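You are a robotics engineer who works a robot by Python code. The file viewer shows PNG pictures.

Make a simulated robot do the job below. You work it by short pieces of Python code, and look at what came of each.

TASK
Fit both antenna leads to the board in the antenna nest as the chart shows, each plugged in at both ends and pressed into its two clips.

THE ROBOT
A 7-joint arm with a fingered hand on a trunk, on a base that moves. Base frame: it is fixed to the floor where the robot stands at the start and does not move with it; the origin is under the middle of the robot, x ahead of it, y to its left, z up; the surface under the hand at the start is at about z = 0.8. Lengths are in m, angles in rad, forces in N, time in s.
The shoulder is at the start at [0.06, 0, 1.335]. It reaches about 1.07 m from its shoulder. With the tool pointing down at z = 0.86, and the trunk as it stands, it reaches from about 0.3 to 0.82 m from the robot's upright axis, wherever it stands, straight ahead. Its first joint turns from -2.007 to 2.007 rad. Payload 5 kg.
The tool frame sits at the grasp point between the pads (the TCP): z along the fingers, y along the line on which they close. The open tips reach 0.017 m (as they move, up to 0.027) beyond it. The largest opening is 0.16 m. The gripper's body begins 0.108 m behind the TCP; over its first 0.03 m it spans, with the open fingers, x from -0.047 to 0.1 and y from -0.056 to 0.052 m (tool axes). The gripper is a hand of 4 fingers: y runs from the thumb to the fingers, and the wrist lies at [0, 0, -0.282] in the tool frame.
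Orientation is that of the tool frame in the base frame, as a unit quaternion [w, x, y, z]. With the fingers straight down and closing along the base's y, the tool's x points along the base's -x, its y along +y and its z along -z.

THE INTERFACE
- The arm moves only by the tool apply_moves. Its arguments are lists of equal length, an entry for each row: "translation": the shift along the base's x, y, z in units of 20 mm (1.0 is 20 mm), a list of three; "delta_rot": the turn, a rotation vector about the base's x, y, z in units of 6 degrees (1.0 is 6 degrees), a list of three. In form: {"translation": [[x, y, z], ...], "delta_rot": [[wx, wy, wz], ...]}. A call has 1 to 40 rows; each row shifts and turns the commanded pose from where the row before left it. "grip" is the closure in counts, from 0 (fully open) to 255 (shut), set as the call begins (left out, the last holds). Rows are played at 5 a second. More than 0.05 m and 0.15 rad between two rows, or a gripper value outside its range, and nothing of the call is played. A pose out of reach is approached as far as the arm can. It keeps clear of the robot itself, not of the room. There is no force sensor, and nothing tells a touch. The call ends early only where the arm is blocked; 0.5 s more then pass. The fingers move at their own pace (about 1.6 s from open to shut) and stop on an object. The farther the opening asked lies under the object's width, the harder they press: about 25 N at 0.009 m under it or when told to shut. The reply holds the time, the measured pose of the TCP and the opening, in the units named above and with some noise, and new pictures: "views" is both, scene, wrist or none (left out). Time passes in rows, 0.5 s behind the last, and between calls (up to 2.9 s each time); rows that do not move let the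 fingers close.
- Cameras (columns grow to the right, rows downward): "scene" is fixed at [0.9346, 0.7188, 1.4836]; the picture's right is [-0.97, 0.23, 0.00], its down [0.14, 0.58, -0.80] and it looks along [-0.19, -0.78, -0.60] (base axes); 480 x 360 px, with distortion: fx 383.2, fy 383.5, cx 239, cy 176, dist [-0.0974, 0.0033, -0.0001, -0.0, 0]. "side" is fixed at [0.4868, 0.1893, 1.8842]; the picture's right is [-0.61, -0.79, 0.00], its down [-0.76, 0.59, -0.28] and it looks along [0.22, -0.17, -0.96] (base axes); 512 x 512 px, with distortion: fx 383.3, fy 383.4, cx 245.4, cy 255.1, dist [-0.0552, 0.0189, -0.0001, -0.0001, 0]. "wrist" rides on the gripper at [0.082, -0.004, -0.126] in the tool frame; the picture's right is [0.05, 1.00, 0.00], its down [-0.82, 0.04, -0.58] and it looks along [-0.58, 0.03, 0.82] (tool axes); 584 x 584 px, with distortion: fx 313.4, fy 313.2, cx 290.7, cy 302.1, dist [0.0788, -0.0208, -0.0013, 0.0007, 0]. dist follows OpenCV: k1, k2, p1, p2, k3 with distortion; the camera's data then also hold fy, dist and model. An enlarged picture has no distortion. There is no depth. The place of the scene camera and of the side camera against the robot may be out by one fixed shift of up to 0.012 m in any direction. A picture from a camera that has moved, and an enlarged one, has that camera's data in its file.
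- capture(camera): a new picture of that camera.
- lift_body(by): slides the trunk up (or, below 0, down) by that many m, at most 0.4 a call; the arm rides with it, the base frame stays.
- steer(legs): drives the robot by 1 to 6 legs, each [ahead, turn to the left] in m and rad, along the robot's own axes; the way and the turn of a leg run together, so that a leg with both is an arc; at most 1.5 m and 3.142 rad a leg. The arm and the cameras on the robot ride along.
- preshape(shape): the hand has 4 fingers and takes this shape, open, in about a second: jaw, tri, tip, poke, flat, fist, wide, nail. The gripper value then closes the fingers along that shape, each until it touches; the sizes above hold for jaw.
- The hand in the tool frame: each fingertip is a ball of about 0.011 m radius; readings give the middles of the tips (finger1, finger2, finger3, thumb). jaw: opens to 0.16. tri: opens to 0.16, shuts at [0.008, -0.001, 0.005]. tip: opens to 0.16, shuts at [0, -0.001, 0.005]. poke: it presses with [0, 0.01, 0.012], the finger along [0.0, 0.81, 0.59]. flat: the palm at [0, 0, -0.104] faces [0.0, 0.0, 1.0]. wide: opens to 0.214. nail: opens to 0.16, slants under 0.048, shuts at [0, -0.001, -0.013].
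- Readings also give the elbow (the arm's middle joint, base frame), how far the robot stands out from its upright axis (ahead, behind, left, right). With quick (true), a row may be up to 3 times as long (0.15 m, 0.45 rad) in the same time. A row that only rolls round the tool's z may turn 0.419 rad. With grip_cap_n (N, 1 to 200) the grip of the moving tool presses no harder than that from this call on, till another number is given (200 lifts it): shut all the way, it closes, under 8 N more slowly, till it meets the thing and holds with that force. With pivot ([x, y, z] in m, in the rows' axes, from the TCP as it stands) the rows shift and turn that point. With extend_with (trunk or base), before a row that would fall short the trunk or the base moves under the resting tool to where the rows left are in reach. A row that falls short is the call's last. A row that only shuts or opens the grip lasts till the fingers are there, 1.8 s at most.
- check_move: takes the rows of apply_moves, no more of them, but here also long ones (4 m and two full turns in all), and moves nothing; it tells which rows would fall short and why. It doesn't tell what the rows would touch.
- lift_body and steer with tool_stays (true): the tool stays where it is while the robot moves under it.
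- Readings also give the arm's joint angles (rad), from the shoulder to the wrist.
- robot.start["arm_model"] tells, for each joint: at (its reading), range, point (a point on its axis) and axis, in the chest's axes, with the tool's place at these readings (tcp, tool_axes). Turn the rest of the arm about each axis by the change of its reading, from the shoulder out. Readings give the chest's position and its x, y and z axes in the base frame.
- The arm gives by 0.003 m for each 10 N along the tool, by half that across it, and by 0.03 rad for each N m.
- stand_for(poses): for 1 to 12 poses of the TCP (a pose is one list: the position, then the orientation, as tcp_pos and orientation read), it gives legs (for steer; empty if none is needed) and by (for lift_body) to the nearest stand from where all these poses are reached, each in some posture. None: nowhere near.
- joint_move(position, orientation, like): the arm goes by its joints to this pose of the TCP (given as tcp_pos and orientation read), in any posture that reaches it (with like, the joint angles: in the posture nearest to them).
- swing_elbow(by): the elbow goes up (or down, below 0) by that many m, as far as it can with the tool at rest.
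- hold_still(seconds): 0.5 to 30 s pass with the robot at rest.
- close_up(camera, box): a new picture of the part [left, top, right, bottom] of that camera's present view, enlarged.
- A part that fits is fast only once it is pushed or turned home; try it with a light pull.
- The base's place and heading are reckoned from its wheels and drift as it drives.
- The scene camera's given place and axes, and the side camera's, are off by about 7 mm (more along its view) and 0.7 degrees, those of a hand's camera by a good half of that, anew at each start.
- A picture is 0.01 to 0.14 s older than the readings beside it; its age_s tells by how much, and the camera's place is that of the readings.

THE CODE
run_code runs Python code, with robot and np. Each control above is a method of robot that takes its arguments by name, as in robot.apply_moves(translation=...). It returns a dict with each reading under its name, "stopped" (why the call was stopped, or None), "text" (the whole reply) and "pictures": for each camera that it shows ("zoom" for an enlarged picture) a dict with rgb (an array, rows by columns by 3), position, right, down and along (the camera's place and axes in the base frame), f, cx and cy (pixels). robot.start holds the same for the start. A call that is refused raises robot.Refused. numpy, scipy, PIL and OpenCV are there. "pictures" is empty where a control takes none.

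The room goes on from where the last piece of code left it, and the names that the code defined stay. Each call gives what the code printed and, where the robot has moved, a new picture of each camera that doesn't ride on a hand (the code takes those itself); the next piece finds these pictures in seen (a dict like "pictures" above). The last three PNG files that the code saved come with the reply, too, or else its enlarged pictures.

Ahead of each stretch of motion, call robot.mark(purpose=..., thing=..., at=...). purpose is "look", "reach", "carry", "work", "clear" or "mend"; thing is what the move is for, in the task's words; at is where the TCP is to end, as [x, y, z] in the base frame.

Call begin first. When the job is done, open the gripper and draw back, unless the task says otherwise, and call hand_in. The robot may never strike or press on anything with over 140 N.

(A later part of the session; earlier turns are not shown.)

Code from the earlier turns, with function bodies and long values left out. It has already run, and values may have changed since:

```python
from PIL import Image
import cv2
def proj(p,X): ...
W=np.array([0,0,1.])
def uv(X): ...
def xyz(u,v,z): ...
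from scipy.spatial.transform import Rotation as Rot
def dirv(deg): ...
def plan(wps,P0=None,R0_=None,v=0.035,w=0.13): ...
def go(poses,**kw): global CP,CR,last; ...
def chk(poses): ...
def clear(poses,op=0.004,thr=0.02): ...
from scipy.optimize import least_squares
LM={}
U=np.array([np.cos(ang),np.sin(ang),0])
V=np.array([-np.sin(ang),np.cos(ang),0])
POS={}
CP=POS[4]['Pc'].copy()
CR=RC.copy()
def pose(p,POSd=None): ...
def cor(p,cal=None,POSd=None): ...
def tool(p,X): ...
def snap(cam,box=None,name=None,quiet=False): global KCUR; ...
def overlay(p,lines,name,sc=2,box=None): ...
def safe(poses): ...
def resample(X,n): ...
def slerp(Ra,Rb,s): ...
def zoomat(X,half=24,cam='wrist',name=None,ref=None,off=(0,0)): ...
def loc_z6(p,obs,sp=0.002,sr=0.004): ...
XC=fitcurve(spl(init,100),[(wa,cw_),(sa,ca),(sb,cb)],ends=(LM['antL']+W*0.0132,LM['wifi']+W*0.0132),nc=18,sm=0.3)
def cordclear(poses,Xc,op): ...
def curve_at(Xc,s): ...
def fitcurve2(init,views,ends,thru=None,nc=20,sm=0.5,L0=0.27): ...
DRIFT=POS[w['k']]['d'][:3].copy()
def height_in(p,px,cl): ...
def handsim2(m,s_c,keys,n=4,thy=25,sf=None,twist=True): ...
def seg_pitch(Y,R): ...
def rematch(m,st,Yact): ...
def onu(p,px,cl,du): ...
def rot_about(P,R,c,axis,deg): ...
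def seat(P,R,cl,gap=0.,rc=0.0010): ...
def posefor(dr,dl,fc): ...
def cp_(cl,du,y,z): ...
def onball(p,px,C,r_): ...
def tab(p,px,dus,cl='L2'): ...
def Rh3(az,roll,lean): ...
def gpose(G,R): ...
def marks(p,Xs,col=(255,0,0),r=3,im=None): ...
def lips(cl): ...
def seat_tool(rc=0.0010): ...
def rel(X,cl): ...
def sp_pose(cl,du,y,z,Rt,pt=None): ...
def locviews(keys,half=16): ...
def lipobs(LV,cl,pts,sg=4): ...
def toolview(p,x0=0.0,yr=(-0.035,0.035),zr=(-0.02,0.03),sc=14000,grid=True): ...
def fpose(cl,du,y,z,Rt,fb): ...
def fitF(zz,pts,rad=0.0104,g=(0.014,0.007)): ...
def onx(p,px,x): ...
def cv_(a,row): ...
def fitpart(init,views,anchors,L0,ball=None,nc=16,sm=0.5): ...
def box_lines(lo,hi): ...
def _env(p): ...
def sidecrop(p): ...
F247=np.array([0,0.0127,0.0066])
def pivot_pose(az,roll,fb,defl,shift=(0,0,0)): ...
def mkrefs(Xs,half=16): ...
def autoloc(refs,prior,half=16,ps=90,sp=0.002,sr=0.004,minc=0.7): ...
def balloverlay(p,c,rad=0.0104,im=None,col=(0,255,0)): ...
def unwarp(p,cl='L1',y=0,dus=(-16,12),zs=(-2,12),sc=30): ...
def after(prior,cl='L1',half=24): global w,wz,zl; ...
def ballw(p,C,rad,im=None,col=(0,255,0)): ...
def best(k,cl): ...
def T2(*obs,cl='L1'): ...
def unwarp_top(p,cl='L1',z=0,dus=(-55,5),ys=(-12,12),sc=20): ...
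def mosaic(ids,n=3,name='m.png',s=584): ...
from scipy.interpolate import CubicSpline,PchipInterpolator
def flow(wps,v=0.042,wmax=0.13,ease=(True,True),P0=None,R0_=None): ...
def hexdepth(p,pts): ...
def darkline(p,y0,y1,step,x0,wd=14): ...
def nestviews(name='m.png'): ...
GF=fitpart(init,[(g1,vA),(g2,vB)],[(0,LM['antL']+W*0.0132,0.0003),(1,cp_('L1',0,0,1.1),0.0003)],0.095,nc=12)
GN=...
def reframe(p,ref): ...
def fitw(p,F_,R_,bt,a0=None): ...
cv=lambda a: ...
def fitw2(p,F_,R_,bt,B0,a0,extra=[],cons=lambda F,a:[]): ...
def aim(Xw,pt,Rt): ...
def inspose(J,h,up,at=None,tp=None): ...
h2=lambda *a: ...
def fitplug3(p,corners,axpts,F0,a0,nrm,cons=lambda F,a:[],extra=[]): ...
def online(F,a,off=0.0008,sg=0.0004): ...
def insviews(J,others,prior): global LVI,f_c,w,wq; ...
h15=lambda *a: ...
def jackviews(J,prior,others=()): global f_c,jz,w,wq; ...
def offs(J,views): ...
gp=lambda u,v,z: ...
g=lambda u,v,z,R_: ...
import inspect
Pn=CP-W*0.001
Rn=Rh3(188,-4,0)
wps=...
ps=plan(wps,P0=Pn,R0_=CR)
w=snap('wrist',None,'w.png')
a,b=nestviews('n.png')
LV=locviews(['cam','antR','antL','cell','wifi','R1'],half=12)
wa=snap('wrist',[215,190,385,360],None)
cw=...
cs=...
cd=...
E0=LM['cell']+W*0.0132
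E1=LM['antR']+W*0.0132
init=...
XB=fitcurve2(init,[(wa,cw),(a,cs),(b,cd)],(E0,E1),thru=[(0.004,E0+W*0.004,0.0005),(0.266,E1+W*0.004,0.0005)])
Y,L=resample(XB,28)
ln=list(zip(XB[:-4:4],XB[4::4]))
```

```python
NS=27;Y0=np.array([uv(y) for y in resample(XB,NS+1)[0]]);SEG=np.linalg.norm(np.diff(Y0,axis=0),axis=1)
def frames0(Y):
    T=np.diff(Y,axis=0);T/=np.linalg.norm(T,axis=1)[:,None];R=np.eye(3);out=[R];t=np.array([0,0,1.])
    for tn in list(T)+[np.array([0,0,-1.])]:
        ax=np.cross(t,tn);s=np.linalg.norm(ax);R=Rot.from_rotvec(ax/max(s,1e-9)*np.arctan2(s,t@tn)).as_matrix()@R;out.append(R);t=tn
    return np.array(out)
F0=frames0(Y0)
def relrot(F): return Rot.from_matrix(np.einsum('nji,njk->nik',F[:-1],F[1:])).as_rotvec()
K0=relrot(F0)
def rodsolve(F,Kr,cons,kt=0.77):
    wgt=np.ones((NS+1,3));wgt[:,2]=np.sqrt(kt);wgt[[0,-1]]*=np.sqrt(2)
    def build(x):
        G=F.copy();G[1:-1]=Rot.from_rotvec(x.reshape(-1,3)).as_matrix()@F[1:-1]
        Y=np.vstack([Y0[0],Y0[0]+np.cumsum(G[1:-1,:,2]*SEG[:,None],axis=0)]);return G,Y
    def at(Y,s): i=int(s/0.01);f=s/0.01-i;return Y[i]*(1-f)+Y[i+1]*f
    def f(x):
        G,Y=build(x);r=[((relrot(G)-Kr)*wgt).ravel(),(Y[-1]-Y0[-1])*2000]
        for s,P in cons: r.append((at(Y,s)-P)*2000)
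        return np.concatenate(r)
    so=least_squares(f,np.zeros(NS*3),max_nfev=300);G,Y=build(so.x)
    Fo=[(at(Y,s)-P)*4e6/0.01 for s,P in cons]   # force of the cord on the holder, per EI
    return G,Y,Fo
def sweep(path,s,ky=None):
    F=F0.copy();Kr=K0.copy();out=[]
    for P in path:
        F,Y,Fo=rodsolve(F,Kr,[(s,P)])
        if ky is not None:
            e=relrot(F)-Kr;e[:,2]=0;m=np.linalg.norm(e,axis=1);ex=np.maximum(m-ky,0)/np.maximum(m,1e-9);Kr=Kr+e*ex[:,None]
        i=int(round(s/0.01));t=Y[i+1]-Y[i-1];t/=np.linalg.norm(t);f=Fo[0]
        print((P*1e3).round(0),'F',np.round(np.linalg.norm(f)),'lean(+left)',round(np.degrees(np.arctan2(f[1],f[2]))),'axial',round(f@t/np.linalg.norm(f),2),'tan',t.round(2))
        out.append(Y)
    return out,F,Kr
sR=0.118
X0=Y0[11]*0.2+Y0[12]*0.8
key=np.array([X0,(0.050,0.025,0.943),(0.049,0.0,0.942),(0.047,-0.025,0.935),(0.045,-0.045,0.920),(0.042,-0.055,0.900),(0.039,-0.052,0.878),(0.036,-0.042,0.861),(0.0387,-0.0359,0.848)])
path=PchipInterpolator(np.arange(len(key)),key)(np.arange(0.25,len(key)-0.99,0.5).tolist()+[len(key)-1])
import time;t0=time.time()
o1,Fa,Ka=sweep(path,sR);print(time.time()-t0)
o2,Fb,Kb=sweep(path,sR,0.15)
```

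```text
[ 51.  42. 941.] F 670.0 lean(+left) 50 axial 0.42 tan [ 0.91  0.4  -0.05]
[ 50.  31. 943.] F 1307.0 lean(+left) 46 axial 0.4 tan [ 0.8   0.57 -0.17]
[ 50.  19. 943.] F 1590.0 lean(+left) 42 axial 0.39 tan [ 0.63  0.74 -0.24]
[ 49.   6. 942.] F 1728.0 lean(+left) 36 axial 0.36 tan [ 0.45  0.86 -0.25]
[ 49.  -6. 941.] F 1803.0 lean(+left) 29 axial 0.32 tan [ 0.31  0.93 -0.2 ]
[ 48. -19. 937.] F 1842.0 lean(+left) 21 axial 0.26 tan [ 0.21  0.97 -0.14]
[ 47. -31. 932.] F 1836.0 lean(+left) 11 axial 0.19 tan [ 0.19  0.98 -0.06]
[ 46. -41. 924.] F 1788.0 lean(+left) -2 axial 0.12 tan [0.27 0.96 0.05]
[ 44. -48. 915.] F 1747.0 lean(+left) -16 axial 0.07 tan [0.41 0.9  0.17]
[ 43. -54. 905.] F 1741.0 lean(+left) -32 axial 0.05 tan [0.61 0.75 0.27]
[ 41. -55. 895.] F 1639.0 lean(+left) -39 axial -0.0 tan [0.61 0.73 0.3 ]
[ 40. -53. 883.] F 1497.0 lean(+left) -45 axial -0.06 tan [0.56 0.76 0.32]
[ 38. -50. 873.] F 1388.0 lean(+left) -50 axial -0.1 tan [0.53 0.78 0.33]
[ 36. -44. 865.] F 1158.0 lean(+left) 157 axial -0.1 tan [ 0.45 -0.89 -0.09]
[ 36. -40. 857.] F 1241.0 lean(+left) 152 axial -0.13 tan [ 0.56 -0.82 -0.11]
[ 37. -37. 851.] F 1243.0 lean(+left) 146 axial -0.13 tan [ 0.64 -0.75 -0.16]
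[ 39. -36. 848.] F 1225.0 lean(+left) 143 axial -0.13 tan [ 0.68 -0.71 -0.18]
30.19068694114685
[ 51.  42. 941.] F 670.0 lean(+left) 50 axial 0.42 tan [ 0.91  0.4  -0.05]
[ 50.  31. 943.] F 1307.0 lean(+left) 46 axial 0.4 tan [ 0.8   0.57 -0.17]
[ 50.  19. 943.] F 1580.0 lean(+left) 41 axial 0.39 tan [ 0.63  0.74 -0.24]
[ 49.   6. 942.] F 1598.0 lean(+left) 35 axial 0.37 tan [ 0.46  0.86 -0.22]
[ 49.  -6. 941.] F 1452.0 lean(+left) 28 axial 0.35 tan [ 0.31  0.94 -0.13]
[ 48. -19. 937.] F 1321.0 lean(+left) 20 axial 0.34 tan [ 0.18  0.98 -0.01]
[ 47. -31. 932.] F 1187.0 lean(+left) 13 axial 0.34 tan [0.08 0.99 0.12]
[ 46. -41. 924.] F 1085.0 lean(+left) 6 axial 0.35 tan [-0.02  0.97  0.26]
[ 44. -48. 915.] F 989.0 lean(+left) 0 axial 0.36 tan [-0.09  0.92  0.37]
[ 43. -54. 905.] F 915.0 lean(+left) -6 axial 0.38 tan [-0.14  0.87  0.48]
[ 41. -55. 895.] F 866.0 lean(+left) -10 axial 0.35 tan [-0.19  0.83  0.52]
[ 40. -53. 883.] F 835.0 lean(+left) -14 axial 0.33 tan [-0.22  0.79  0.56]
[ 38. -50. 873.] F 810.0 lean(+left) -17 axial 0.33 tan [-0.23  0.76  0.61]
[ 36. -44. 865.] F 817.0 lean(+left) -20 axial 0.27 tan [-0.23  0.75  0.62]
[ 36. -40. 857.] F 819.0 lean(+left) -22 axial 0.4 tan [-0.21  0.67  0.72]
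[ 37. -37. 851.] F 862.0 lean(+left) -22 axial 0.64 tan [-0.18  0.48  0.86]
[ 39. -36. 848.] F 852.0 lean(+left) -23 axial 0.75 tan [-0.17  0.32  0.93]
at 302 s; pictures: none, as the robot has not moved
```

```python
from scipy.optimize import minimize
def Jl(v):
    th=np.linalg.norm(v,axis=1)[:,None,None]+1e-9;K=np.zeros((len(v),3,3));K[:,0,1],K[:,0,2],K[:,1,0],K[:,1,2],K[:,2,0],K[:,2,1]=-v[:,2],v[:,1],v[:,2],-v[:,0],-v[:,1],v[:,0]
    return K,th
def Jlinv(v):
    K,th=Jl(v);return np.eye(3)-0.5*K+(1/th**2-(1+np.cos(th))/(2*th*np.sin(th)))*K@K
def skew(a): return Jl(a)[0]
def rod2(F,Kr,cons=(),tans=(),G=0.,kt=0.77,floor=None,it=400,verbose=False):
    """damped Gauss-Newton; energy = 1/2 sum |k-kr|^2 (units EI/h) + gravity G=w/EI"""
    h=0.01;wgt=np.ones((NS+1,3));wgt[:,2]=np.sqrt(kt);wgt[[0,-1]]*=np.sqrt(2);F=F.copy();Kp=1000.
    def ev(F):
        D=F[1:-1,:,2]*SEG[:,None];Y=np.vstack([Y0[0],Y0[0]+np.cumsum(D,axis=0)]);k=relrot(F)
        r=[((k-Kr)*wgt).ravel()];J=np.zeros((NS+1,3,NS+2,3));A=Jlinv(k)@np.transpose(F[:-1],(0,2,1))*wgt[:,:,None]
        for i in range(NS+1): J[i,:,i+1]=A[i];J[i,:,i]=-A[i]
        Js=[J[:,:,1:-1].reshape(-1,NS*3)];dD=-skew(D)
        def pj(s):
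            c=np.clip(s/h-np.arange(NS),0,1);return Y0[0]+c@D,np.transpose(dD*c[:,None,None],(1,0,2)).reshape(3,-1)
        for s,P in [(0.27,Y0[-1])]+list(cons):
            p,j=pj(s);m=np.isfinite(P);r.append(((p-P)*Kp)[m]);Js.append(j[m]*Kp)
        for s,t,kk in tans:
            p1,j1=pj(s+0.005);p0,j0=pj(s-0.005);r.append(((p1-p0)/0.01-t)*kk);Js.append((j1-j0)/0.01*kk)
        r=np.concatenate(r);J=np.vstack(Js);c=(NS-0.5-np.arange(NS))*G*h*h
        E=0.5*r@r+c@D[:,2];g=J.T@r+(dD[:,2,:]*c[:,None]).ravel()
        return E,g,J,Y,[(pj(s)[0]-P)*Kp**2/h for s,P in cons]
    lam=1e-2;E,g,J,Y,Fo=ev(F)
    for n in range(it):
        x=-np.linalg.solve(J.T@J+lam*np.eye(NS*3),g);Fn=F.copy();Fn[1:-1]=Rot.from_rotvec(x.reshape(-1,3)).as_matrix()@F[1:-1]
        En,gn,Jn,Yn,Fon=ev(Fn)
        if En<E:
            dE=E-En;F,E,g,J,Y,Fo=Fn,En,gn,Jn,Yn,Fon;lam=max(lam/3,1e-5)
            if dE<1e-9: break
        else: lam*=4
        if lam>1e8: break
    return F,Y,Fo
t0=time.time()
for G in (0,2000,4000,6000,9000):
    for tw in (-1.0,0,1.0):
        F=F0.copy();F=F@Rot.from_rotvec(np.outer(np.linspace(0,1,NS+2),[0,0,tw])).as_matrix()
        F,Y,_=rod2(F,K0*0,G=G)
        print(G,tw,'apex',(Y[13]*1e3).round(0),'rms',round(np.sqrt(((Y-Y0)**2).sum(1).mean())*1e3,1))
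print(time.time()-t0)
print(np.round(np.linalg.norm(K0,axis=1),2))
```

```text
0 -1.0 apex [ 61. -20. 968.] rms 45.9
0 0 apex [ 61. -20. 968.] rms 45.9
0 1.0 apex [ 61. -20. 968.] rms 45.9
2000 -1.0 apex [ 61. -20. 967.] rms 45.9
2000 0 apex [ 61. -20. 967.] rms 45.9
2000 1.0 apex [ 61. -20. 967.] rms 45.9
4000 -1.0 apex [ 61.  21. 956.] rms 21.6
4000 0 apex [ 62.  15. 959.] rms 25.5
4000 1.0 apex [ 64.  16. 958.] rms 24.8
6000 -1.0 apex [ 59.  64. 883.] rms 34.0
6000 0 apex [ 64.  64. 885.] rms 32.8
6000 1.0 apex [ 70.  63. 884.] rms 33.5
9000 -1.0 apex [ 56.  55. 841.] rms 58.5
9000 0 apex [ 63.  56. 842.] rms 57.7
9000 1.0 apex [ 71.  54. 842.] rms 58.1
1.0545835494995117
[0.03 0.26 0.27 0.22 0.12 0.04 0.03 0.03 0.08 0.16 0.23 0.29 0.27 0.25 0.25 0.26 0.25 0.2  0.15 0.09 0.05 0.1  0.11 0.12 0.18 0.34 0.35 0.03]
at 302 s; pictures: none, as the robot has not moved
```

```python
for G in (4200,4400,4600,4800):
    for tw in (-2,-1.0,0,1.0,2):
        F=F0.copy();F=F@Rot.from_rotvec(np.outer(np.linspace(0,1,NS+2),[0,0,tw])).as_matrix()
        F,Y,_=rod2(F,K0*0,G=G,it=1500)
        print(G,tw,'apex',(Y[13]*1e3).round(0),'rms',round(np.sqrt(((Y-Y0)**2).sum(1).mean())*1e3,1))
F,Y,_=rod2(F0,K0*0,G=4400,it=1500)
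print(np.c_[(Y*1e3).round(0),(Y0*1e3).round(0)][::2])
print(np.round(np.linalg.norm(relrot(F),axis=1),2))
print('grey arch');print(np.array([uv(y) for y in resample(XC,15)[0]]).round(3))
```

```text
4200 -2 apex [ 58.  43. 938.] rms 8.2
4200 -1.0 apex [ 61.  36. 945.] rms 11.4
4200 0 apex [ 63.  33. 948.] rms 13.8
4200 1.0 apex [ 66.  33. 947.] rms 13.8
4200 2 apex [ 69.  38. 942.] rms 12.1
4400 -2 apex [ 57.  50. 929.] rms 8.7
4400 -1.0 apex [ 61.  46. 935.] rms 7.0
4400 0 apex [ 64.  43. 938.] rms 7.8
4400 1.0 apex [ 67.  43. 937.] rms 8.7
4400 2 apex [ 71.  46. 933.] rms 10.1
4600 -2 apex [ 56.  55. 920.] rms 12.8
4600 -1.0 apex [ 61.  52. 926.] rms 9.1
4600 0 apex [ 64.  50. 929.] rms 8.2
4600 1.0 apex [ 68.  50. 928.] rms 9.5
4600 2 apex [ 72.  52. 924.] rms 12.6
4800 -2 apex [ 56.  58. 912.] rms 17.2
4800 -1.0 apex [ 60.  56. 918.] rms 13.4
4800 0 apex [ 64.  55. 921.] rms 12.1
4800 1.0 apex [ 68.  55. 920.] rms 13.2
4800 2 apex [ 73.  55. 916.] rms 16.5
[[ -0. -16. 867.  -0. -16. 867.]
 [  0. -12. 886.   2. -14. 887.]
 [  3.  -2. 904.   9.  -4. 902.]
 [  9.  11. 917.  18.   9. 915.]
 [ 20.  24. 927.  26.  24. 926.]
 [ 35.  36. 934.  36.  38. 936.]
 [ 54.  42. 937.  53.  48. 940.]
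 [ 74.  42. 938.  72.  50. 937.]
 [ 93.  36. 935.  90.  44. 931.]
 [108.  25. 930. 102.  30. 923.]
 [120.  11. 922. 109.  13. 915.]
 [127.  -4. 911. 115.  -3. 906.]
 [130. -17. 895. 124. -17. 894.]
 [131. -24. 877. 131. -25. 877.]]
[0.09 0.19 0.18 0.17 0.16 0.15 0.15 0.15 0.15 0.16 0.17 0.17 0.18 0.18 0.18 0.17 0.17 0.16 0.15 0.14 0.14 0.14 0.15 0.16 0.17 0.18 0.19 0.1 ]
grey arch
[[ 0.131  0.027  0.867]
 [ 0.129  0.029  0.886]
 [ 0.122  0.04   0.9  ]
 [ 0.113  0.055  0.907]
 [ 0.104  0.072  0.909]
 [ 0.093  0.088  0.909]
 [ 0.077  0.098  0.911]
 [ 0.058  0.1    0.914]
 [ 0.042  0.091  0.916]
 [ 0.03   0.076  0.918]
 [ 0.021  0.058  0.918]
 [ 0.014  0.041  0.913]
 [ 0.007  0.027  0.903]
 [ 0.001  0.019  0.886]
 [-0.     0.018  0.867]]
at 302 s; pictures: none, as the robot has not moved
```

```python
def restfit(F,Y,G=None):
    h=0.01;K=relrot(F);n=len(K);A=[];b=[];mid=(Y[1:]+Y[:-1])/2
    stiff=np.ones((n,3));stiff[:,2]=0.77;stiff[[0,-1]]*=2
    for j in range(n):
        Rj=slerp(F[j],F[j+1],0.5);arm=Y[-1]-Y[j]
        Mg=np.cross(mid[j:]-Y[j],[0,0,-h]).sum(0) if j<NS else np.zeros(3)
        A.append((Rj.T@np.c_[np.eye(3),skew(arm[None])[0],Mg])*h/stiff[j][:,None]);b.append(K[j])
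    A=np.vstack(A);b=np.concatenate(b)
    if G is None: x=np.linalg.lstsq(A,b,rcond=None)[0]
    else: x=np.r_[np.linalg.lstsq(A[:,:6],b-A[:,6]*G,rcond=None)[0],G]
    return (b-A@x).reshape(-1,3),x
Kr_,x_=restfit(F0,Y0);print(x_.round(1));print(np.linalg.norm(Kr_,axis=1).round(2));print(np.linalg.norm(K0-Kr_,axis=1).round(2))
src=inspect.getsource(rod2).replace('def rod2(F,Kr,cons=(),tans=(),','def rod3(F,Kr,cons=(),tans=(),oris=(),').replace("        r=np.concatenate(r);J=np.vstack(Js)","        for i,Rt in oris:\n            e=Rot.from_matrix(F[i+1]@Rt.T).as_rotvec();j=np.zeros((3,NS*3));j[:,3*i:3*i+3]=Jlinv(e[None])[0];r.append(e*5);Js.append(j*5)\n        r=np.concatenate(r);J=np.vstack(Js)")
exec(src)
B3=np.c_[U,V,W]
def simcarry(keys,s,G,ky,Kr,nsub=4,verbose=True):
    """keys: (P uv, R hand in base)"""
    i=int(s/0.01);F=F0.copy();Kr=Kr.copy();Rrel=(B3.T@keys[0][1]).T@F[i+1];Ys=[]
    for (Pa,Ra),(Pb,Rb_) in zip(keys[:-1],keys[1:]):
        for f in np.arange(1,nsub+1)/nsub:
            P=np.array(Pa)*(1-f)+np.array(Pb)*f;R=slerp(Ra,Rb_,f)
            F,Y,Fo=rod3(F,Kr,[(s,P)],oris=[(i,B3.T@R@Rrel)],G=G)
            if ky:
                e=relrot(F)-Kr;e[:,2]=0;m=np.linalg.norm(e,axis=1);Kr=Kr+e*(np.maximum(m-ky,0)/np.maximum(m,1e-9))[:,None]
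        Ys.append(Y)
        if verbose: print((P*1e3).round(0),'F',Fo[0].round(0),'near',(Y[5]*1e3).round(0),(Y[8]*1e3).round(0),'far',(Y[16]*1e3).round(0),(Y[19]*1e3).round(0),(Y[22]*1e3).round(0),'kmax',np.linalg.norm(relrot(F)[:,:2],axis=1).max().round(2))
    return F,Kr,Ys
sR=0.118;tt=F0[12][:,2];print('tangent',tt,np.degrees(np.arctan2(tt[1],tt[0])))
keysA=[(X0,Rh3(200,-28,0)),((0.050,0.015,0.950),Rh3(192,-12,0)),((0.048,-0.025,0.945),Rh3(184,5,0)),((0.044,-0.055,0.920),Rh3(180,22,0)),((0.039,-0.056,0.890),Rh3(180,32,0)),((0.036,-0.040,0.860),Rh3(180,32,0)),((0.0387,-0.0359,0.848),Rh3(180,32,0))]
res={}
for G,ky in ((x_[6],None),(x_[6],0.2),(0,None),(4400,0.25)):
    print('G',round(G),'ky',ky);Kr=restfit(F0,Y0,G)[0]
    F,Kr2,Ys=simcarry(keysA,sR,G,ky,Kr);res[(round(G),ky)]=(F,Kr2,Ys)
    F2,Y2,Fo=rod3(F,Kr2,[(sR,np.array(keysA[-1][0]))],G=G,it=1500);print('  free yaw: tangent',F2[12][:,2].round(2),'F',Fo[0].round(0))
```

```text
[  21.6    3.8    5.3 -305.5    2.8  636.9 4567.9]
[0.1  0.11 0.1  0.05 0.06 0.13 0.14 0.12 0.07 0.03 0.06 0.1  0.07 0.05 0.05 0.07 0.08 0.06 0.07 0.07 0.09 0.12 0.14 0.11 0.03 0.15 0.19 0.09]
[0.11 0.21 0.21 0.19 0.17 0.15 0.14 0.14 0.15 0.16 0.18 0.19 0.2  0.2  0.2  0.19 0.18 0.16 0.15 0.13 0.12 0.12 0.14 0.16 0.19 0.22 0.23 0.11]
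tangent [0.8944 0.4368 0.0963] 26.030650172705293
G 4568 ky None
[ 50.  15. 950.] F [ 296.  819. 1595.] near [  4. -14. 916.] [ 18.  -1. 938.] far [ 91.  20. 949.] [113.   7. 934.] [122. -12. 913.] kmax 0.28
[ 48. -25. 945.] F [ 400. -141. 2322.] near [ -8. -21. 916.] [ 11. -27. 938.] far [ 88. -18. 954.] [115. -17. 943.] [127. -21. 916.] kmax 0.3
[ 44. -55. 920.] F [  382. -1539.  1886.] near [ -9. -24. 914.] [  8. -46. 922.] far [ 82. -52. 937.] [109. -42. 937.] [126. -30. 916.] kmax 0.45
[ 39. -56. 890.] F [  385. -2330.  1070.] near [-10. -29. 910.] [  5. -51. 901.] far [ 73. -58. 913.] [ 99. -50. 925.] [121. -34. 914.] kmax 0.61
[ 36. -40. 860.] F [  488. -2376.  -676.] near [ -7. -43. 896.] [  4. -51. 871.] far [ 65. -45. 888.] [ 86. -44. 909.] [113. -35. 909.] kmax 0.67
[ 39. -36. 848.] F [  500. -1889. -1230.] near [  1. -48. 886.] [  7. -49. 858.] far [ 66. -44. 877.] [ 83. -47. 901.] [110. -38. 906.] kmax 0.65
  free yaw: tangent [ 0.66  0.15 -0.73] F [  306. -1613.  -548.]
G 4568 ky 0.2
[ 50.  15. 950.] F [ 182.  703. 1304.] near [  4. -14. 916.] [ 18.  -1. 938.] far [ 91.  20. 949.] [112.   7. 934.] [121. -12. 913.] kmax 0.3
[ 48. -25. 945.] F [ 144.  -21. 1398.] near [ -7. -28. 915.] [ 11. -30. 937.] far [ 88. -19. 955.] [115. -19. 944.] [124. -23. 916.] kmax 0.45
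[ 44. -55. 920.] F [  81. -668. 1074.] near [-13. -39. 908.] [  6. -53. 919.] far [ 82. -54. 937.] [110. -47. 939.] [122. -35. 915.] kmax 0.73
[ 39. -56. 890.] F [  46. -884.  764.] near [-17. -45. 900.] [  3. -59. 898.] far [ 72. -59. 915.] [ 97. -54. 928.] [116. -38. 911.] kmax 1.01
[ 36. -40. 860.] F [ 119. -828.  541.] near [ -8. -52. 894.] [ 10. -53. 879.] far [ 60. -43. 893.] [ 80. -44. 915.] [106. -34. 906.] kmax 1.18
[ 39. -36. 848.] F [  41. -560.  370.] near [  5. -54. 889.] [ 20. -51. 870.] far [ 58. -39. 884.] [ 75. -40. 908.] [103. -33. 903.] kmax 1.2
  free yaw: tangent [ 1.   -0.07  0.05] F [ -14. -385.  263.]
G 0 ky None
[ 50.  15. 950.] F [ 354. 1059. 1741.] near [  3. -13. 916.] [ 18.  -1. 938.] far [ 91.  22. 948.] [112.   9. 933.] [121. -11. 912.] kmax 0.29
[ 48. -25. 945.] F [ 473.  211. 2540.] near [ -7. -20. 916.] [ 11. -26. 938.] far [ 87. -13. 954.] [114. -11. 942.] [126. -18. 915.] kmax 0.31
[ 44. -55. 920.] F [  456. -1061.  2213.] near [ -8. -25. 914.] [  8. -47. 922.] far [ 80. -45. 939.] [106. -33. 938.] [124. -26. 916.] kmax 0.39
[ 39. -56. 890.] F [  477. -1703.  1317.] near [ -8. -29. 910.] [  5. -53. 902.] far [ 72. -51. 915.] [ 97. -41. 927.] [121. -30. 914.] kmax 0.53
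[ 36. -40. 860.] F [  650. -1341.  -240.] near [  2. -39. 899.] [  7. -51. 874.] far [ 67. -40. 887.] [ 87. -38. 909.] [114. -31. 910.] kmax 0.65
[ 39. -36. 848.] F [ 704. -887. -616.] near [ 10. -42. 891.] [ 11. -48. 863.] far [ 68. -39. 875.] [ 85. -39. 900.] [111. -32. 908.] kmax 0.7
  free yaw: tangent [ 0.39 -0.84 -0.39] F [ 171.  857. -848.]
G 4400 ky 0.25
[ 50.  15. 950.] F [ 290.  822. 1587.] near [  4. -14. 916.] [ 18.  -1. 938.] far [ 91.  20. 949.] [113.   7. 934.] [122. -12. 913.] kmax 0.28
[ 48. -25. 945.] F [ 139.  -49. 1710.] near [ -7. -26. 915.] [ 11. -29. 937.] far [ 88. -18. 954.] [116. -18. 944.] [126. -22. 916.] kmax 0.45
[ 44. -55. 920.] F [ 111. -842. 1277.] near [-12. -36. 910.] [  6. -52. 920.] far [ 82. -53. 936.] [111. -45. 939.] [124. -33. 915.] kmax 0.74
[ 39. -56. 890.] F [  115. -1098.   870.] near [-14. -41. 905.] [  3. -57. 900.] far [ 73. -58. 913.] [ 99. -54. 927.] [118. -38. 912.] kmax 1.03
[ 36. -40. 860.] F [ 315. -845.  472.] near [  1. -45. 903.] [ 14. -49. 883.] far [ 63. -43. 891.] [ 82. -44. 914.] [108. -35. 907.] kmax 1.16
[ 39. -36. 848.] F [ 163. -369.  277.] near [ 18. -42. 899.] [ 26. -44. 875.] far [ 61. -39. 882.] [ 77. -40. 907.] [105. -33. 905.] kmax 1.35
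  free yaw: tangent [ 0.94 -0.34 -0.08] F [ 112. -339.  165.]
at 302 s; pictures: none, as the robot has not moved
```

```python
for r0 in (-15,0,12):
    keysB=[(X0,Rh3(202,r0,0)),((0.050,0.015,0.948),Rh3(194,r0+(32-r0)*0.25,0)),((0.048,-0.020,0.940),Rh3(186,r0+(32-r0)*0.55,0)),((0.044,-0.042,0.915),Rh3(180,r0+(32-r0)*0.85,0)),((0.039,-0.045,0.885),Rh3(180,32,0)),((0.036,-0.038,0.860),Rh3(180,32,0)),((0.0387,-0.0359,0.848),Rh3(180,32,0))]
    for G,ky in ((4568,None),(4568,0.4),(4568,0.25)):
        Kr=restfit(F0,Y0,G)[0]
        F,Kr2,Ys=simcarry(keysB,sR,G,ky,Kr,verbose=False);Y=Ys[-1];res[(r0,ky)]=(F,Kr2,Ys,keysB)
        F2,Y2,Fo=rod3(F,Kr2,[(sR,np.array(keysB[-1][0]))],G=G,it=1500)
        print(r0,ky,'near',(Y[5]*1e3).round(0),(Y[8]*1e3).round(0),'far',(Y[16]*1e3).round(0),(Y[19]*1e3).round(0),(Y[22]*1e3).round(0),'| free: tangent',F2[12][:,2].round(2),'F',Fo[0].round(0))
print(np.array([uv(y)*1e3 for y in resample(GN,13)[0]]).round(0))
print(np.array([uv(y)*1e3 for y in resample(GF,11)[0]]).round(0))
```

```text
-15 None near [  1. -48. 885.] [  8. -50. 857.] far [ 67. -46. 875.] [ 85. -51. 898.] [111. -42. 905.] | free: tangent [ 0.66  0.15 -0.73] F [  306. -1613.  -548.]
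-15 0.4 near [ 18. -38. 901.] [ 24. -40. 875.] far [ 67. -44. 875.] [ 84. -47. 900.] [111. -39. 906.] | free: tangent [ 0.49 -0.8  -0.34] F [  83. -278. -209.]
-15 0.25 near [ 17. -44. 898.] [ 27. -44. 875.] far [ 61. -38. 882.] [ 76. -40. 908.] [104. -34. 904.] | free: tangent [ 0.97 -0.25 -0.05] F [  85. -262.  276.]
0 None near [  1. -49. 884.] [  8. -51. 857.] far [ 67. -45. 875.] [ 85. -50. 899.] [111. -42. 905.] | free: tangent [ 0.66  0.15 -0.73] F [  306. -1613.  -548.]
0 0.4 near [ 16. -42. 899.] [ 23. -44. 875.] far [ 67. -40. 876.] [ 83. -43. 901.] [110. -37. 907.] | free: tangent [ 0.49 -0.8  -0.35] F [  70.  -56. -236.]
0 0.25 near [ 16. -47. 896.] [ 26. -46. 875.] far [ 61. -35. 882.] [ 76. -37. 908.] [104. -33. 904.] | free: tangent [ 0.87  0.48 -0.06] F [ -1. 142. 338.]
12 None near [  1. -49. 884.] [  9. -52. 857.] far [ 67. -42. 876.] [ 84. -47. 900.] [111. -40. 905.] | free: tangent [ 0.66  0.15 -0.73] F [  306. -1613.  -548.]
12 0.4 near [ 15. -45. 897.] [ 23. -47. 873.] far [ 67. -37. 876.] [ 83. -40. 902.] [110. -36. 907.] | free: tangent [ 0.45  0.67 -0.59] F [  88.  363. -202.]
12 0.25 near [ 14. -50. 894.] [ 26. -48. 874.] far [ 62. -33. 882.] [ 76. -34. 908.] [104. -32. 904.] | free: tangent [ 0.86  0.51 -0.11] F [-15. 181. 376.]
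[[ -0.  18. 867.]
 [ -0.  17. 877.]
 [  2.  18. 887.]
 [  7.  22. 895.]
 [ 13.  27. 900.]
 [ 19.  35. 902.]
 [ 24.  43. 898.]
 [ 26.  47. 889.]
 [ 26.  46. 879.]
 [ 26.  42. 870.]
 [ 26.  39. 861.]
 [ 30.  37. 852.]
 [ 39.  37. 846.]]
[[131.  27. 867.]
 [132.  27. 877.]
 [128.  28. 886.]
 [121.  32. 891.]
 [113.  38. 889.]
 [106.  43. 884.]
 [101.  46. 876.]
 [ 99.  46. 867.]
 [ 98.  43. 857.]
 [ 93.  39. 850.]
 [ 84.  38. 846.]]
at 302 s; pictures: none, as the robot has not moved
```

```python
VP=np.array([0,-0.0005,0.0118])
pc,tc=curve_at(XB,0.117);print(uv(pc),np.degrees(np.arctan2(tc@V,tc@U)),np.degrees(np.arcsin(tc[2])))
xg=-tc;zg=-W-xg*(-W@xg);zg/=np.linalg.norm(zg);Rg=np.c_[xg,np.cross(zg,xg),zg]@Rot.from_rotvec([np.radians(5),0,0]).as_matrix()
print((B3.T@Rg).round(2))
P,R=pose(w);OFFP=P-CP;OFFR=R@CR.T;print(OFFP,Rot.from_matrix(OFFR).as_rotvec())
Pg=pc-Rg@VP-OFFP;Rgc=OFFR.T@Rg
ps=flow([(Pg+W*0.022-U*0.018-V*0.013,slerp(CR,Rgc,0.7),0.025),(Pg+W*0.008-U*0.002-V*0.001,Rgc,0.014),(Pg,Rgc,0.007)])
cordclear(ps,XB,0.012);cordclear(ps,GN,0.012);cordclear(ps,GF,0.012);clear(ps,0.012,0.02);safe(ps)
# the whole later way, for reach
later=[(xyz(*k[0])-k[1]@VP,k[1]) for k in res[(0,0.4)][3][1:]]+[(cp_('R2',0,0,14)-Rh3(180,59,0)@F247,Rh3(180,59,0)),(cp_('R1',10,0,14)-Rh3(180,59,0)@F247,Rh3(180,59,0))]
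chk(ps+later)
for k_ in later[:-2]:
    cordclear([k_],GN,0.0);cordclear([k_],GF,0.0)
```

```text
[0.05   0.047  0.9396] 23.286262767805106 3.4601907287967624
[[-0.92 -0.39  0.09]
 [-0.39  0.92 -0.06]
 [-0.06 -0.09 -0.99]]
[-0.0009  0.0003  0.0005] [-0.0008 -0.001   0.0033]
flow 7 max step 0.026 0.075
cord clearance {'nails': (0.0109, 4), 'ftip': (0.0047, 6), 'thtip': (0.0063, 6)}
cord clearance {}
cord clearance {}
clear {}
rows 7 net turn 15.5
every row is in reach
fingertips at the last pose, as now bent (base frame): [[0.837, 0.197, 0.965], [0.848, 0.151, 0.866], [0.891, 0.17, 0.967], [0.837, 0.131, 0.832]]
cord clearance {}
cord clearance {}
cord clearance {}
cord clearance {}
cord clearance {}
cord clearance {}
cord clearance {}
cord clearance {}
cord clearance {'f1': (0.0119, 0)}
cord clearance {}
cord clearance {'f1': (0.0031, 0)}
cord clearance {}
at 302 s; pictures: scene, side
```

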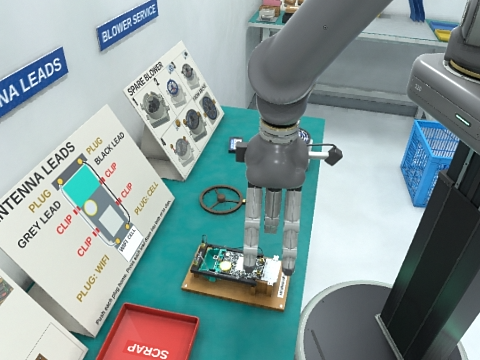

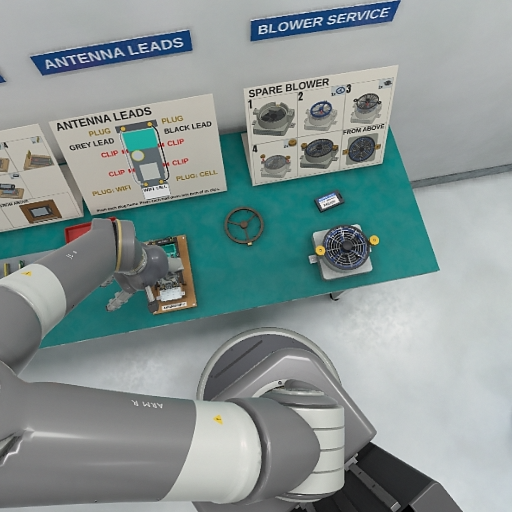

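```python
robot.mark(purpose='reach',thing='black lead, middle of the cord',at=[float(x) for x in Pg-DRIFT])
r=go(ps,grip=238,grip_cap_n=5)
wa0=wa
w=snap('wrist',None,'w.png',quiet=True)
POS[w['k']]['d']=np.r_[CP+OFFP-POS[w['k']]['P'],0,0,0.001]
LV=locviews(['cam','antR','antL','cell','wifi','R2'],half=12)
wa=snap('wrist',[190,150,410,370],None,quiet=True)
sn=snap('scene',None,None,quiet=True);sz=zoomat(pc,22,'scene',ref=sn)
Image.fromarray(np.hstack([cv2.resize(wa['rgb'],(900,900),interpolation=cv2.INTER_CUBIC),np.vstack([cv2.resize(sz['rgb'],None,fx=2,fy=2,interpolation=cv2.INTER_CUBIC),np.zeros((900-2*sz['rgb'].shape[0],2*sz['rgb'].shape[1],3),np.uint8)])])).save('wa.png')
```

```text
t 304.0 stopped None uv [0.0473 0.0486 0.9504] err mm [-1.9  1.4 -0.4] deg [-0.2   0.14  0.01]
 open 0.0109 tips [[0.0303, 0.1235, -0.0135], [0.0006, 0.0161, 0.0059], [-0.0304, 0.1236, -0.0137], [-0.0001, -0.0175, 0.0035]] q [-0.777, 0.946, -0.705, 2.028, -1.934, -0.607, 1.119] elbow [-0.21  0.09  1.54]
pose 126 reading-chain [-1.9  1.4 -0.4] cam-chain [-2.5  2.5  0.4] [-0.2   0.14  0.01]
at 304 s; pictures: scene, side, w.png, m.png, wa.png
```

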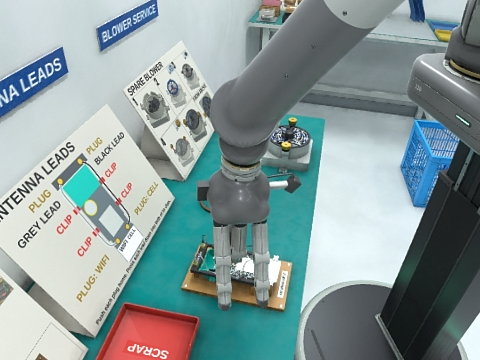

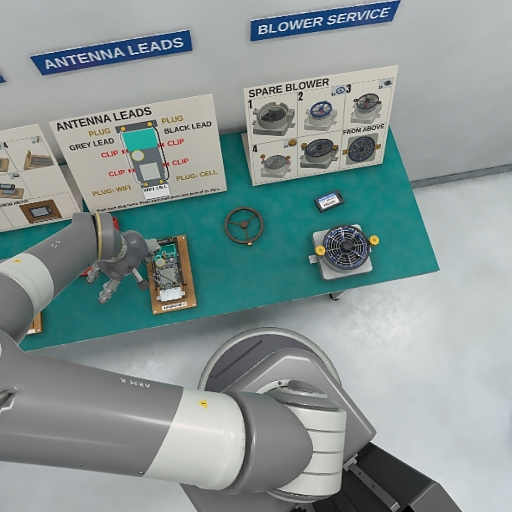

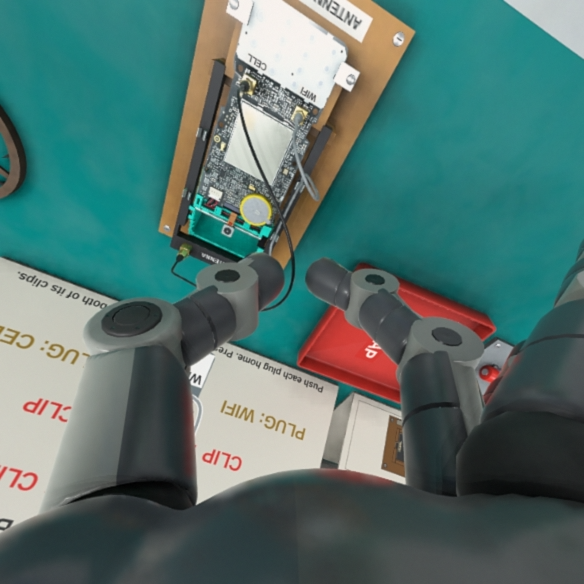

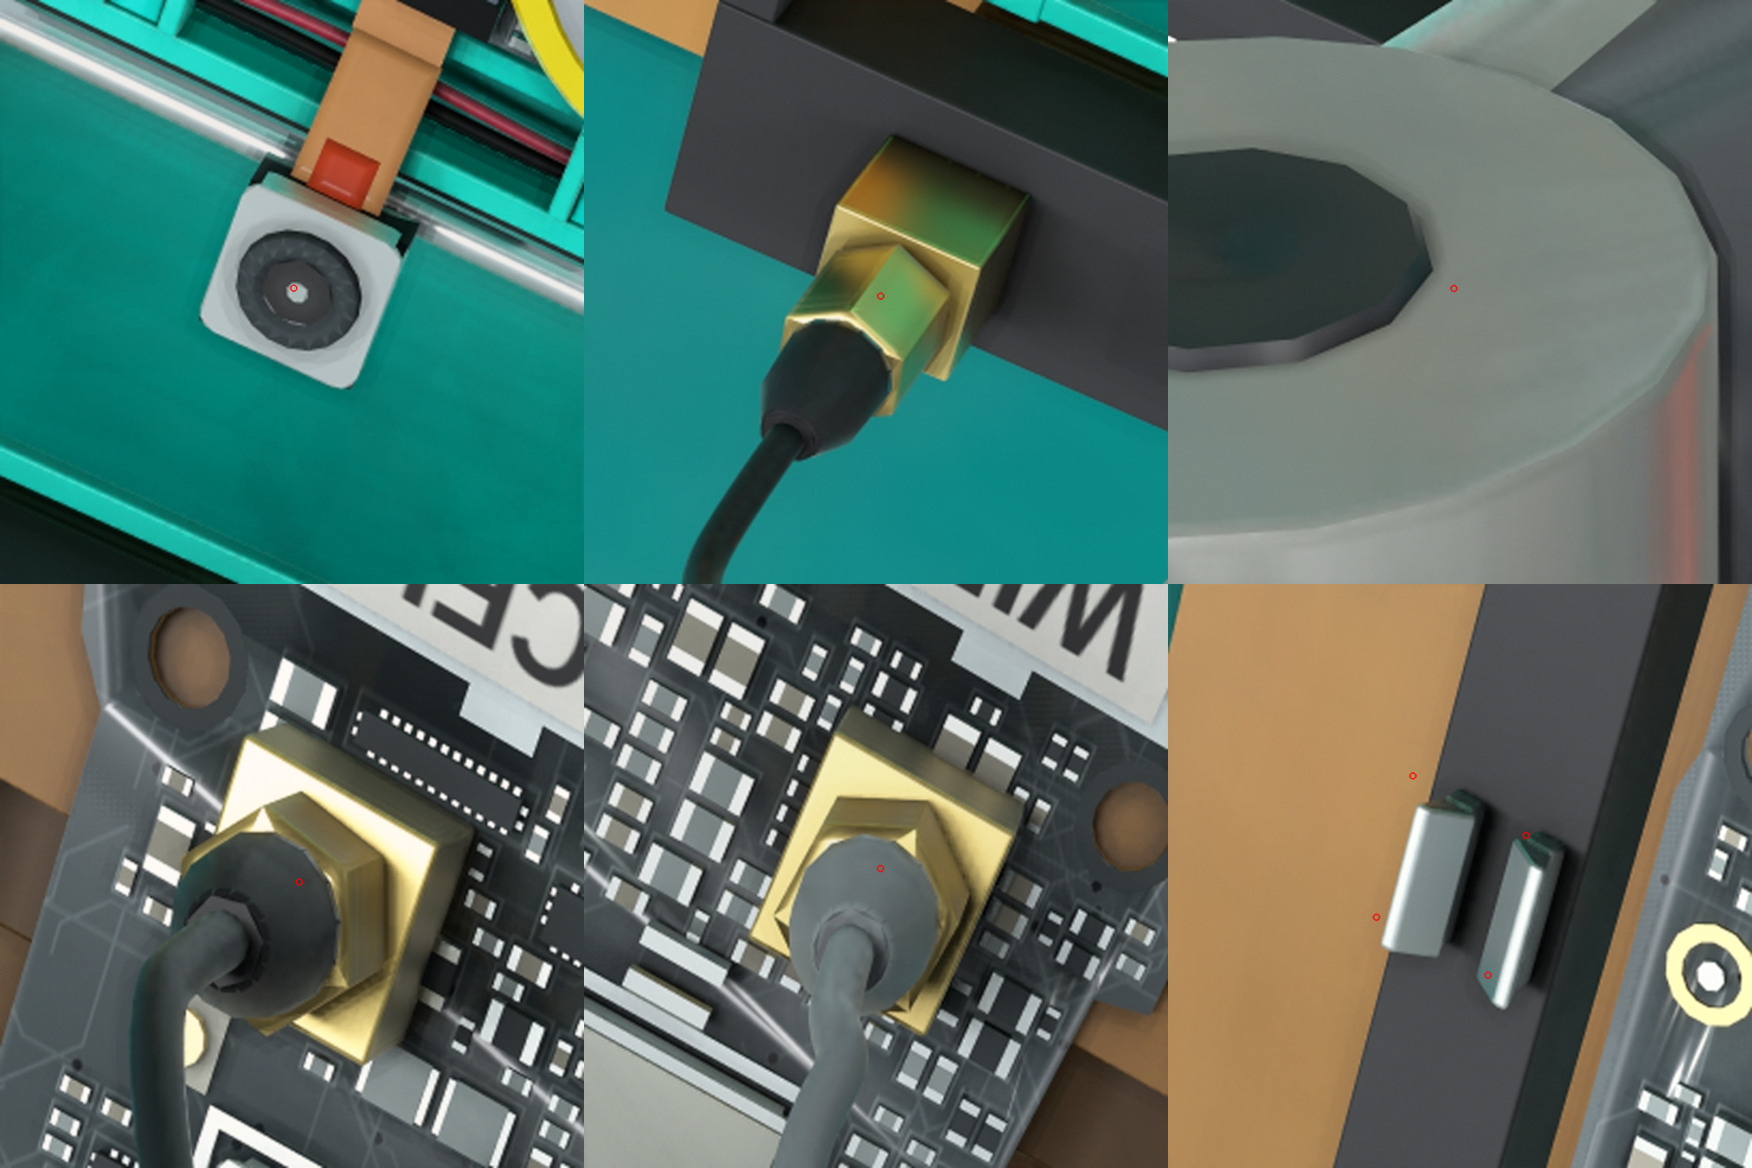

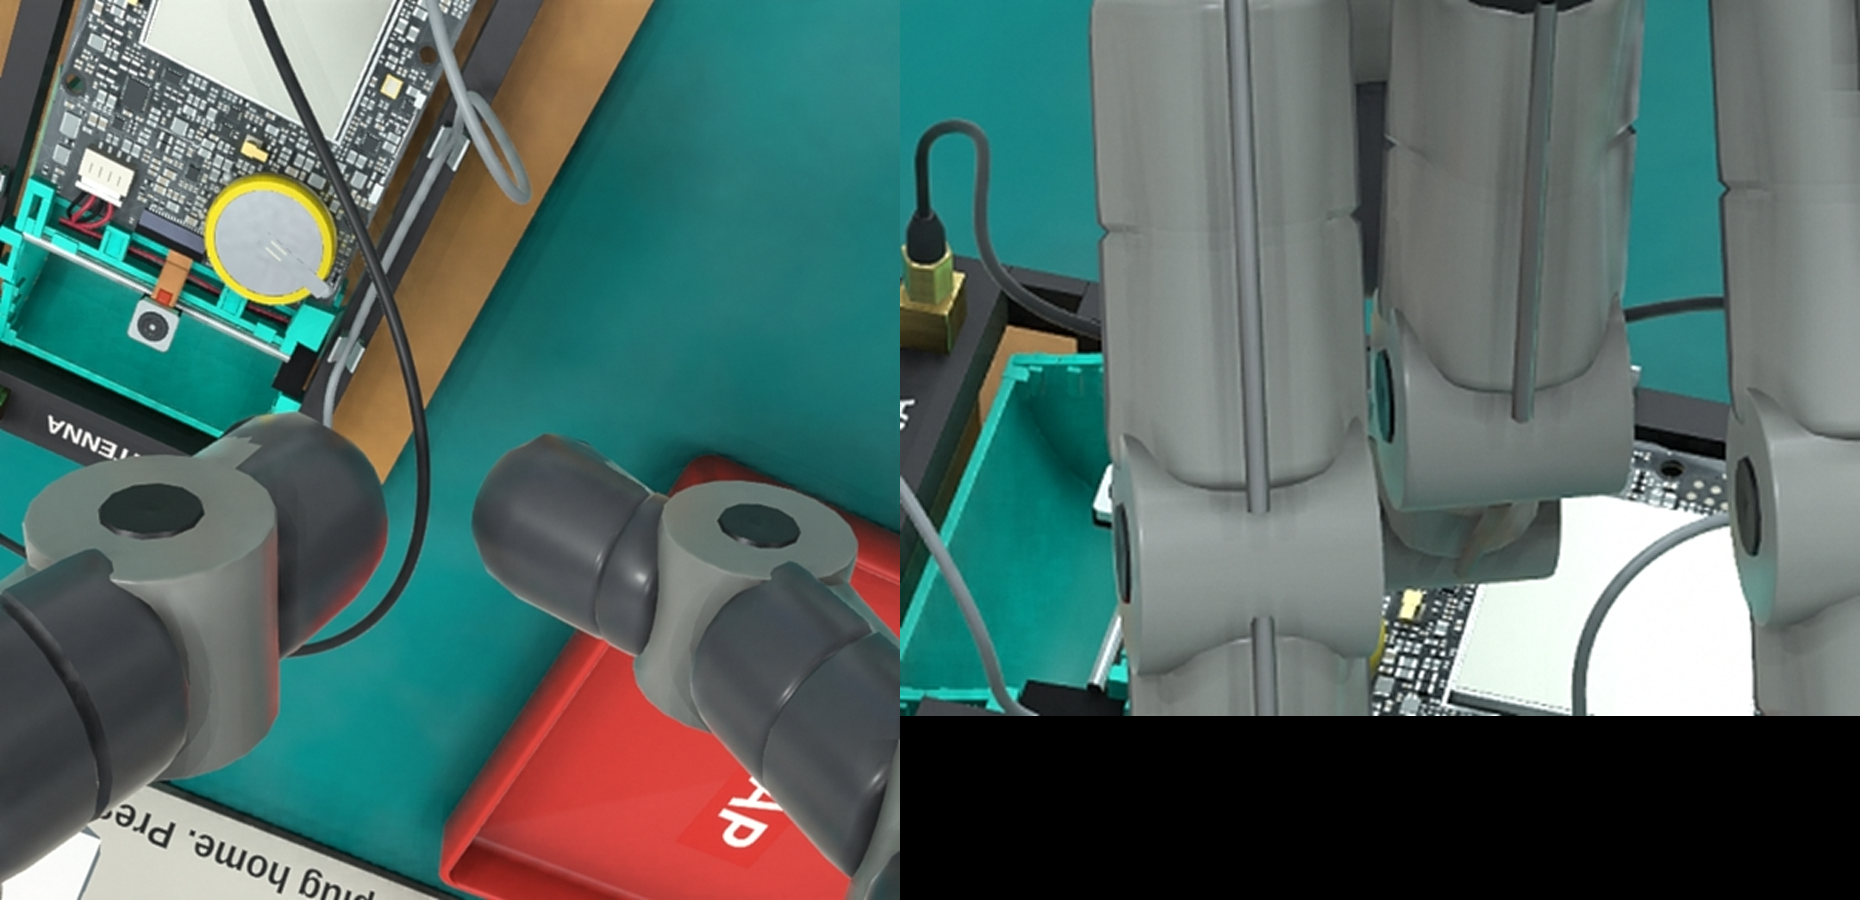

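```python
loc_z6(w,[(LM['cam'],(297,292),LV['cam'],3),(LM['antR'],(891.5-584,293),LV['antR'],4),(LM['cell'],(305,898.5-584),LV['cell'],4),(LM['wifi'],(881-584,884-584),LV['wifi'],4)])
def refine(p,Xc,s0,s1,n,hw=9):
    """dark ridge points across the projected curve"""
    q=cor(p);Yc=resample(Xc,541)[0];g=p['rgb'].astype(np.float32).max(2);out=[]
    for s in np.linspace(s0,s1,n):
        i=int(round(s/0.27*540));c=proj(q,Yc[i]);t=proj(q,Yc[i+2])-proj(q,Yc[i-2]);t/=np.linalg.norm(t);nn=np.array([-t[1],t[0]])
        wd=0.0009*q['f']/np.linalg.norm(Yc[i]-q['position']);k=np.arange(-hw*wd/3,hw*wd/3,0.25)
        pr=np.mean([cv2.remap(g,(c[0]+nn[0]*k+t[0]*a)[None].astype(np.float32),(c[1]+nn[1]*k+t[1]*a)[None].astype(np.float32),cv2.INTER_LINEAR)[0] for a in(-1,0,1)],0)
        d=np.gradient(pr);m=int(round(wd/0.25));sc=-d[:-2*m]+d[2*m:];j=sc.argmax();out.append((c+nn*k[j+m],s,k[j+m],min(-d[j],d[j+2*m])))
    return out
r1=[x for x in refine(wa,XB,0.066,0.15,30) if x[3]>1.2]
r0_=[x for x in refine(wa0,XB,0.02,0.076,15)+refine(wa0,XB,0.106,0.24,40) if x[3]>1.2]
print([(round(x[1],3),round(x[2],1)) for x in r1]);print([(round(x[1],3),round(x[2],1)) for x in r0_])
XB2=fitcurve2(XB,[(wa0,[x[0] for x in r0_]),(wa,[x[0] for x in r1]),(a,cs),(b,cd)],(E0,E1),thru=[(0.004,E0+W*0.004,0.0005),(0.266,E1+W*0.004,0.0005)])
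for Xc in (XB,XB2):
    print([ (tool(w,curve_at(Xc,s)[0])*1e3).round(1).tolist() for s in (0.107,0.112,0.117,0.122,0.127)])
im=cv2.resize(wa['rgb'],None,fx=2,fy=2,interpolation=cv2.INTER_CUBIC)
for x in r1: cv2.circle(im,tuple(np.round((x[0]+0.5)*2-0.5).astype(int)),2,(255,0,0),-1)
im0=cv2.resize(wa0['rgb'],None,fx=2,fy=2,interpolation=cv2.INTER_CUBIC)
for x in r0_: cv2.circle(im0,tuple(np.round((x[0]+0.5)*2-0.5).astype(int)),2,(255,0,0),-1)
Image.fromarray(np.hstack([im[:,:800],im0[:,200:1000]])).save('m.png')
```

```text
loc [-0.71 -0.17  1.27 -2.15 -0.49  1.47] [ 0.6 -0.5 -0.7  0.6 -0.1  0.2 -0.  -0.1]
[(np.float64(0.066), np.float64(-1.3)), (np.float64(0.069), np.float64(-1.4)), (np.float64(0.072), np.float64(-1.0)), (np.float64(0.075), np.float64(-2.4)), (np.float64(0.078), np.float64(-2.2)), (np.float64(0.083), np.float64(-2.1)), (np.float64(0.086), np.float64(-7.0)), (np.float64(0.089), np.float64(8.5)), (np.float64(0.092), np.float64(5.7)), (np.float64(0.095), np.float64(-1.8)), (np.float64(0.098), np.float64(-1.3)), (np.float64(0.101), np.float64(-0.8)), (np.float64(0.104), np.float64(-0.8)), (np.float64(0.107), np.float64(0.0)), (np.float64(0.109), np.float64(0.6)), (np.float64(0.112), np.float64(0.7)), (np.float64(0.115), np.float64(1.3)), (np.float64(0.118), np.float64(0.4)), (np.float64(0.121), np.float64(0.5)), (np.float64(0.124), np.float64(0.2)), (np.float64(0.127), np.float64(0.6)), (np.float64(0.13), np.float64(0.7)), (np.float64(0.133), np.float64(0.6)), (np.float64(0.136), np.float64(1.0)), (np.float64(0.138), np.float64(1.4)), (np.float64(0.141), np.float64(1.6)), (np.float64(0.144), np.float64(1.9)), (np.float64(0.147), np.float64(2.1)), (np.float64(0.15), np.float64(2.0))]
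[(np.float64(0.02), np.float64(-1.5)), (np.float64(0.024), np.float64(-1.7)), (np.float64(0.028), np.float64(-1.5)), (np.float64(0.032), np.float64(-1.4)), (np.float64(0.036), np.float64(-1.0)), (np.float64(0.04), np.float64(-0.6)), (np.float64(0.044), np.float64(-0.1)), (np.float64(0.048), np.float64(0.6)), (np.float64(0.052), np.float64(0.5)), (np.float64(0.056), np.float64(0.4)), (np.float64(0.06), np.float64(-0.1)), (np.float64(0.064), np.float64(0.3)), (np.float64(0.068), np.float64(-0.5)), (np.float64(0.106), np.float64(-0.0)), (np.float64(0.109), np.float64(0.0)), (np.float64(0.113), np.float64(0.1)), (np.float64(0.116), np.float64(0.2)), (np.float64(0.12), np.float64(0.3)), (np.float64(0.123), np.float64(0.2)), (np.float64(0.127), np.float64(-0.2)), (np.float64(0.13), np.float64(-0.4)), (np.float64(0.133), np.float64(0.0)), (np.float64(0.137), np.float64(0.1)), (np.float64(0.14), np.float64(0.5)), (np.float64(0.144), np.float64(0.9)), (np.float64(0.147), np.float64(1.0)), (np.float64(0.151), np.float64(1.1)), (np.float64(0.154), np.float64(1.2)), (np.float64(0.158), np.float64(1.0)), (np.float64(0.161), np.float64(1.1)), (np.float64(0.164), np.float64(0.7)), (np.float64(0.168), np.float64(0.3)), (np.float64(0.171), np.float64(0.1)), (np.float64(0.175), np.float64(-0.3)), (np.float64(0.178), np.float64(-0.3)), (np.float64(0.182), np.float64(-0.2)), (np.float64(0.185), np.float64(-0.1)), (np.float64(0.188), np.float64(0.2)), (np.float64(0.192), np.float64(0.2)), (np.float64(0.195), np.float64(0.8)), (np.float64(0.199), np.float64(0.8)), (np.float64(0.202), np.float64(0.9)), (np.float64(0.206), np.float64(1.2)), (np.float64(0.209), np.float64(1.2)), (np.float64(0.213), np.float64(1.3)), (np.float64(0.216), np.float64(1.3)), (np.float64(0.219), np.float64(1.4)), (np.float64(0.223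), np.float64(1.5)), (np.float64(0.226), np.float64(1.8)), (np.float64(0.23), np.float64(2.1)), (np.float64(0.233), np.float64(2.2)), (np.float64(0.237), np.float64(2.0)), (np.float64(0.24), np.float64(1.9))]
curve rms 1.3 length 0.2708
[[9.2, -1.7, 13.7], [4.3, -0.9, 12.9], [-0.7, -0.6, 12.7], [-5.7, -0.9, 12.9], [-10.6, -1.6, 13.5]]
[[9.8, -1.9, 14.0], [4.9, -1.0, 13.2], [-0.1, -0.7, 12.8], [-5.1, -0.9, 12.7], [-10.0, -1.7, 13.1]]
at 304 s; pictures: m.png
```

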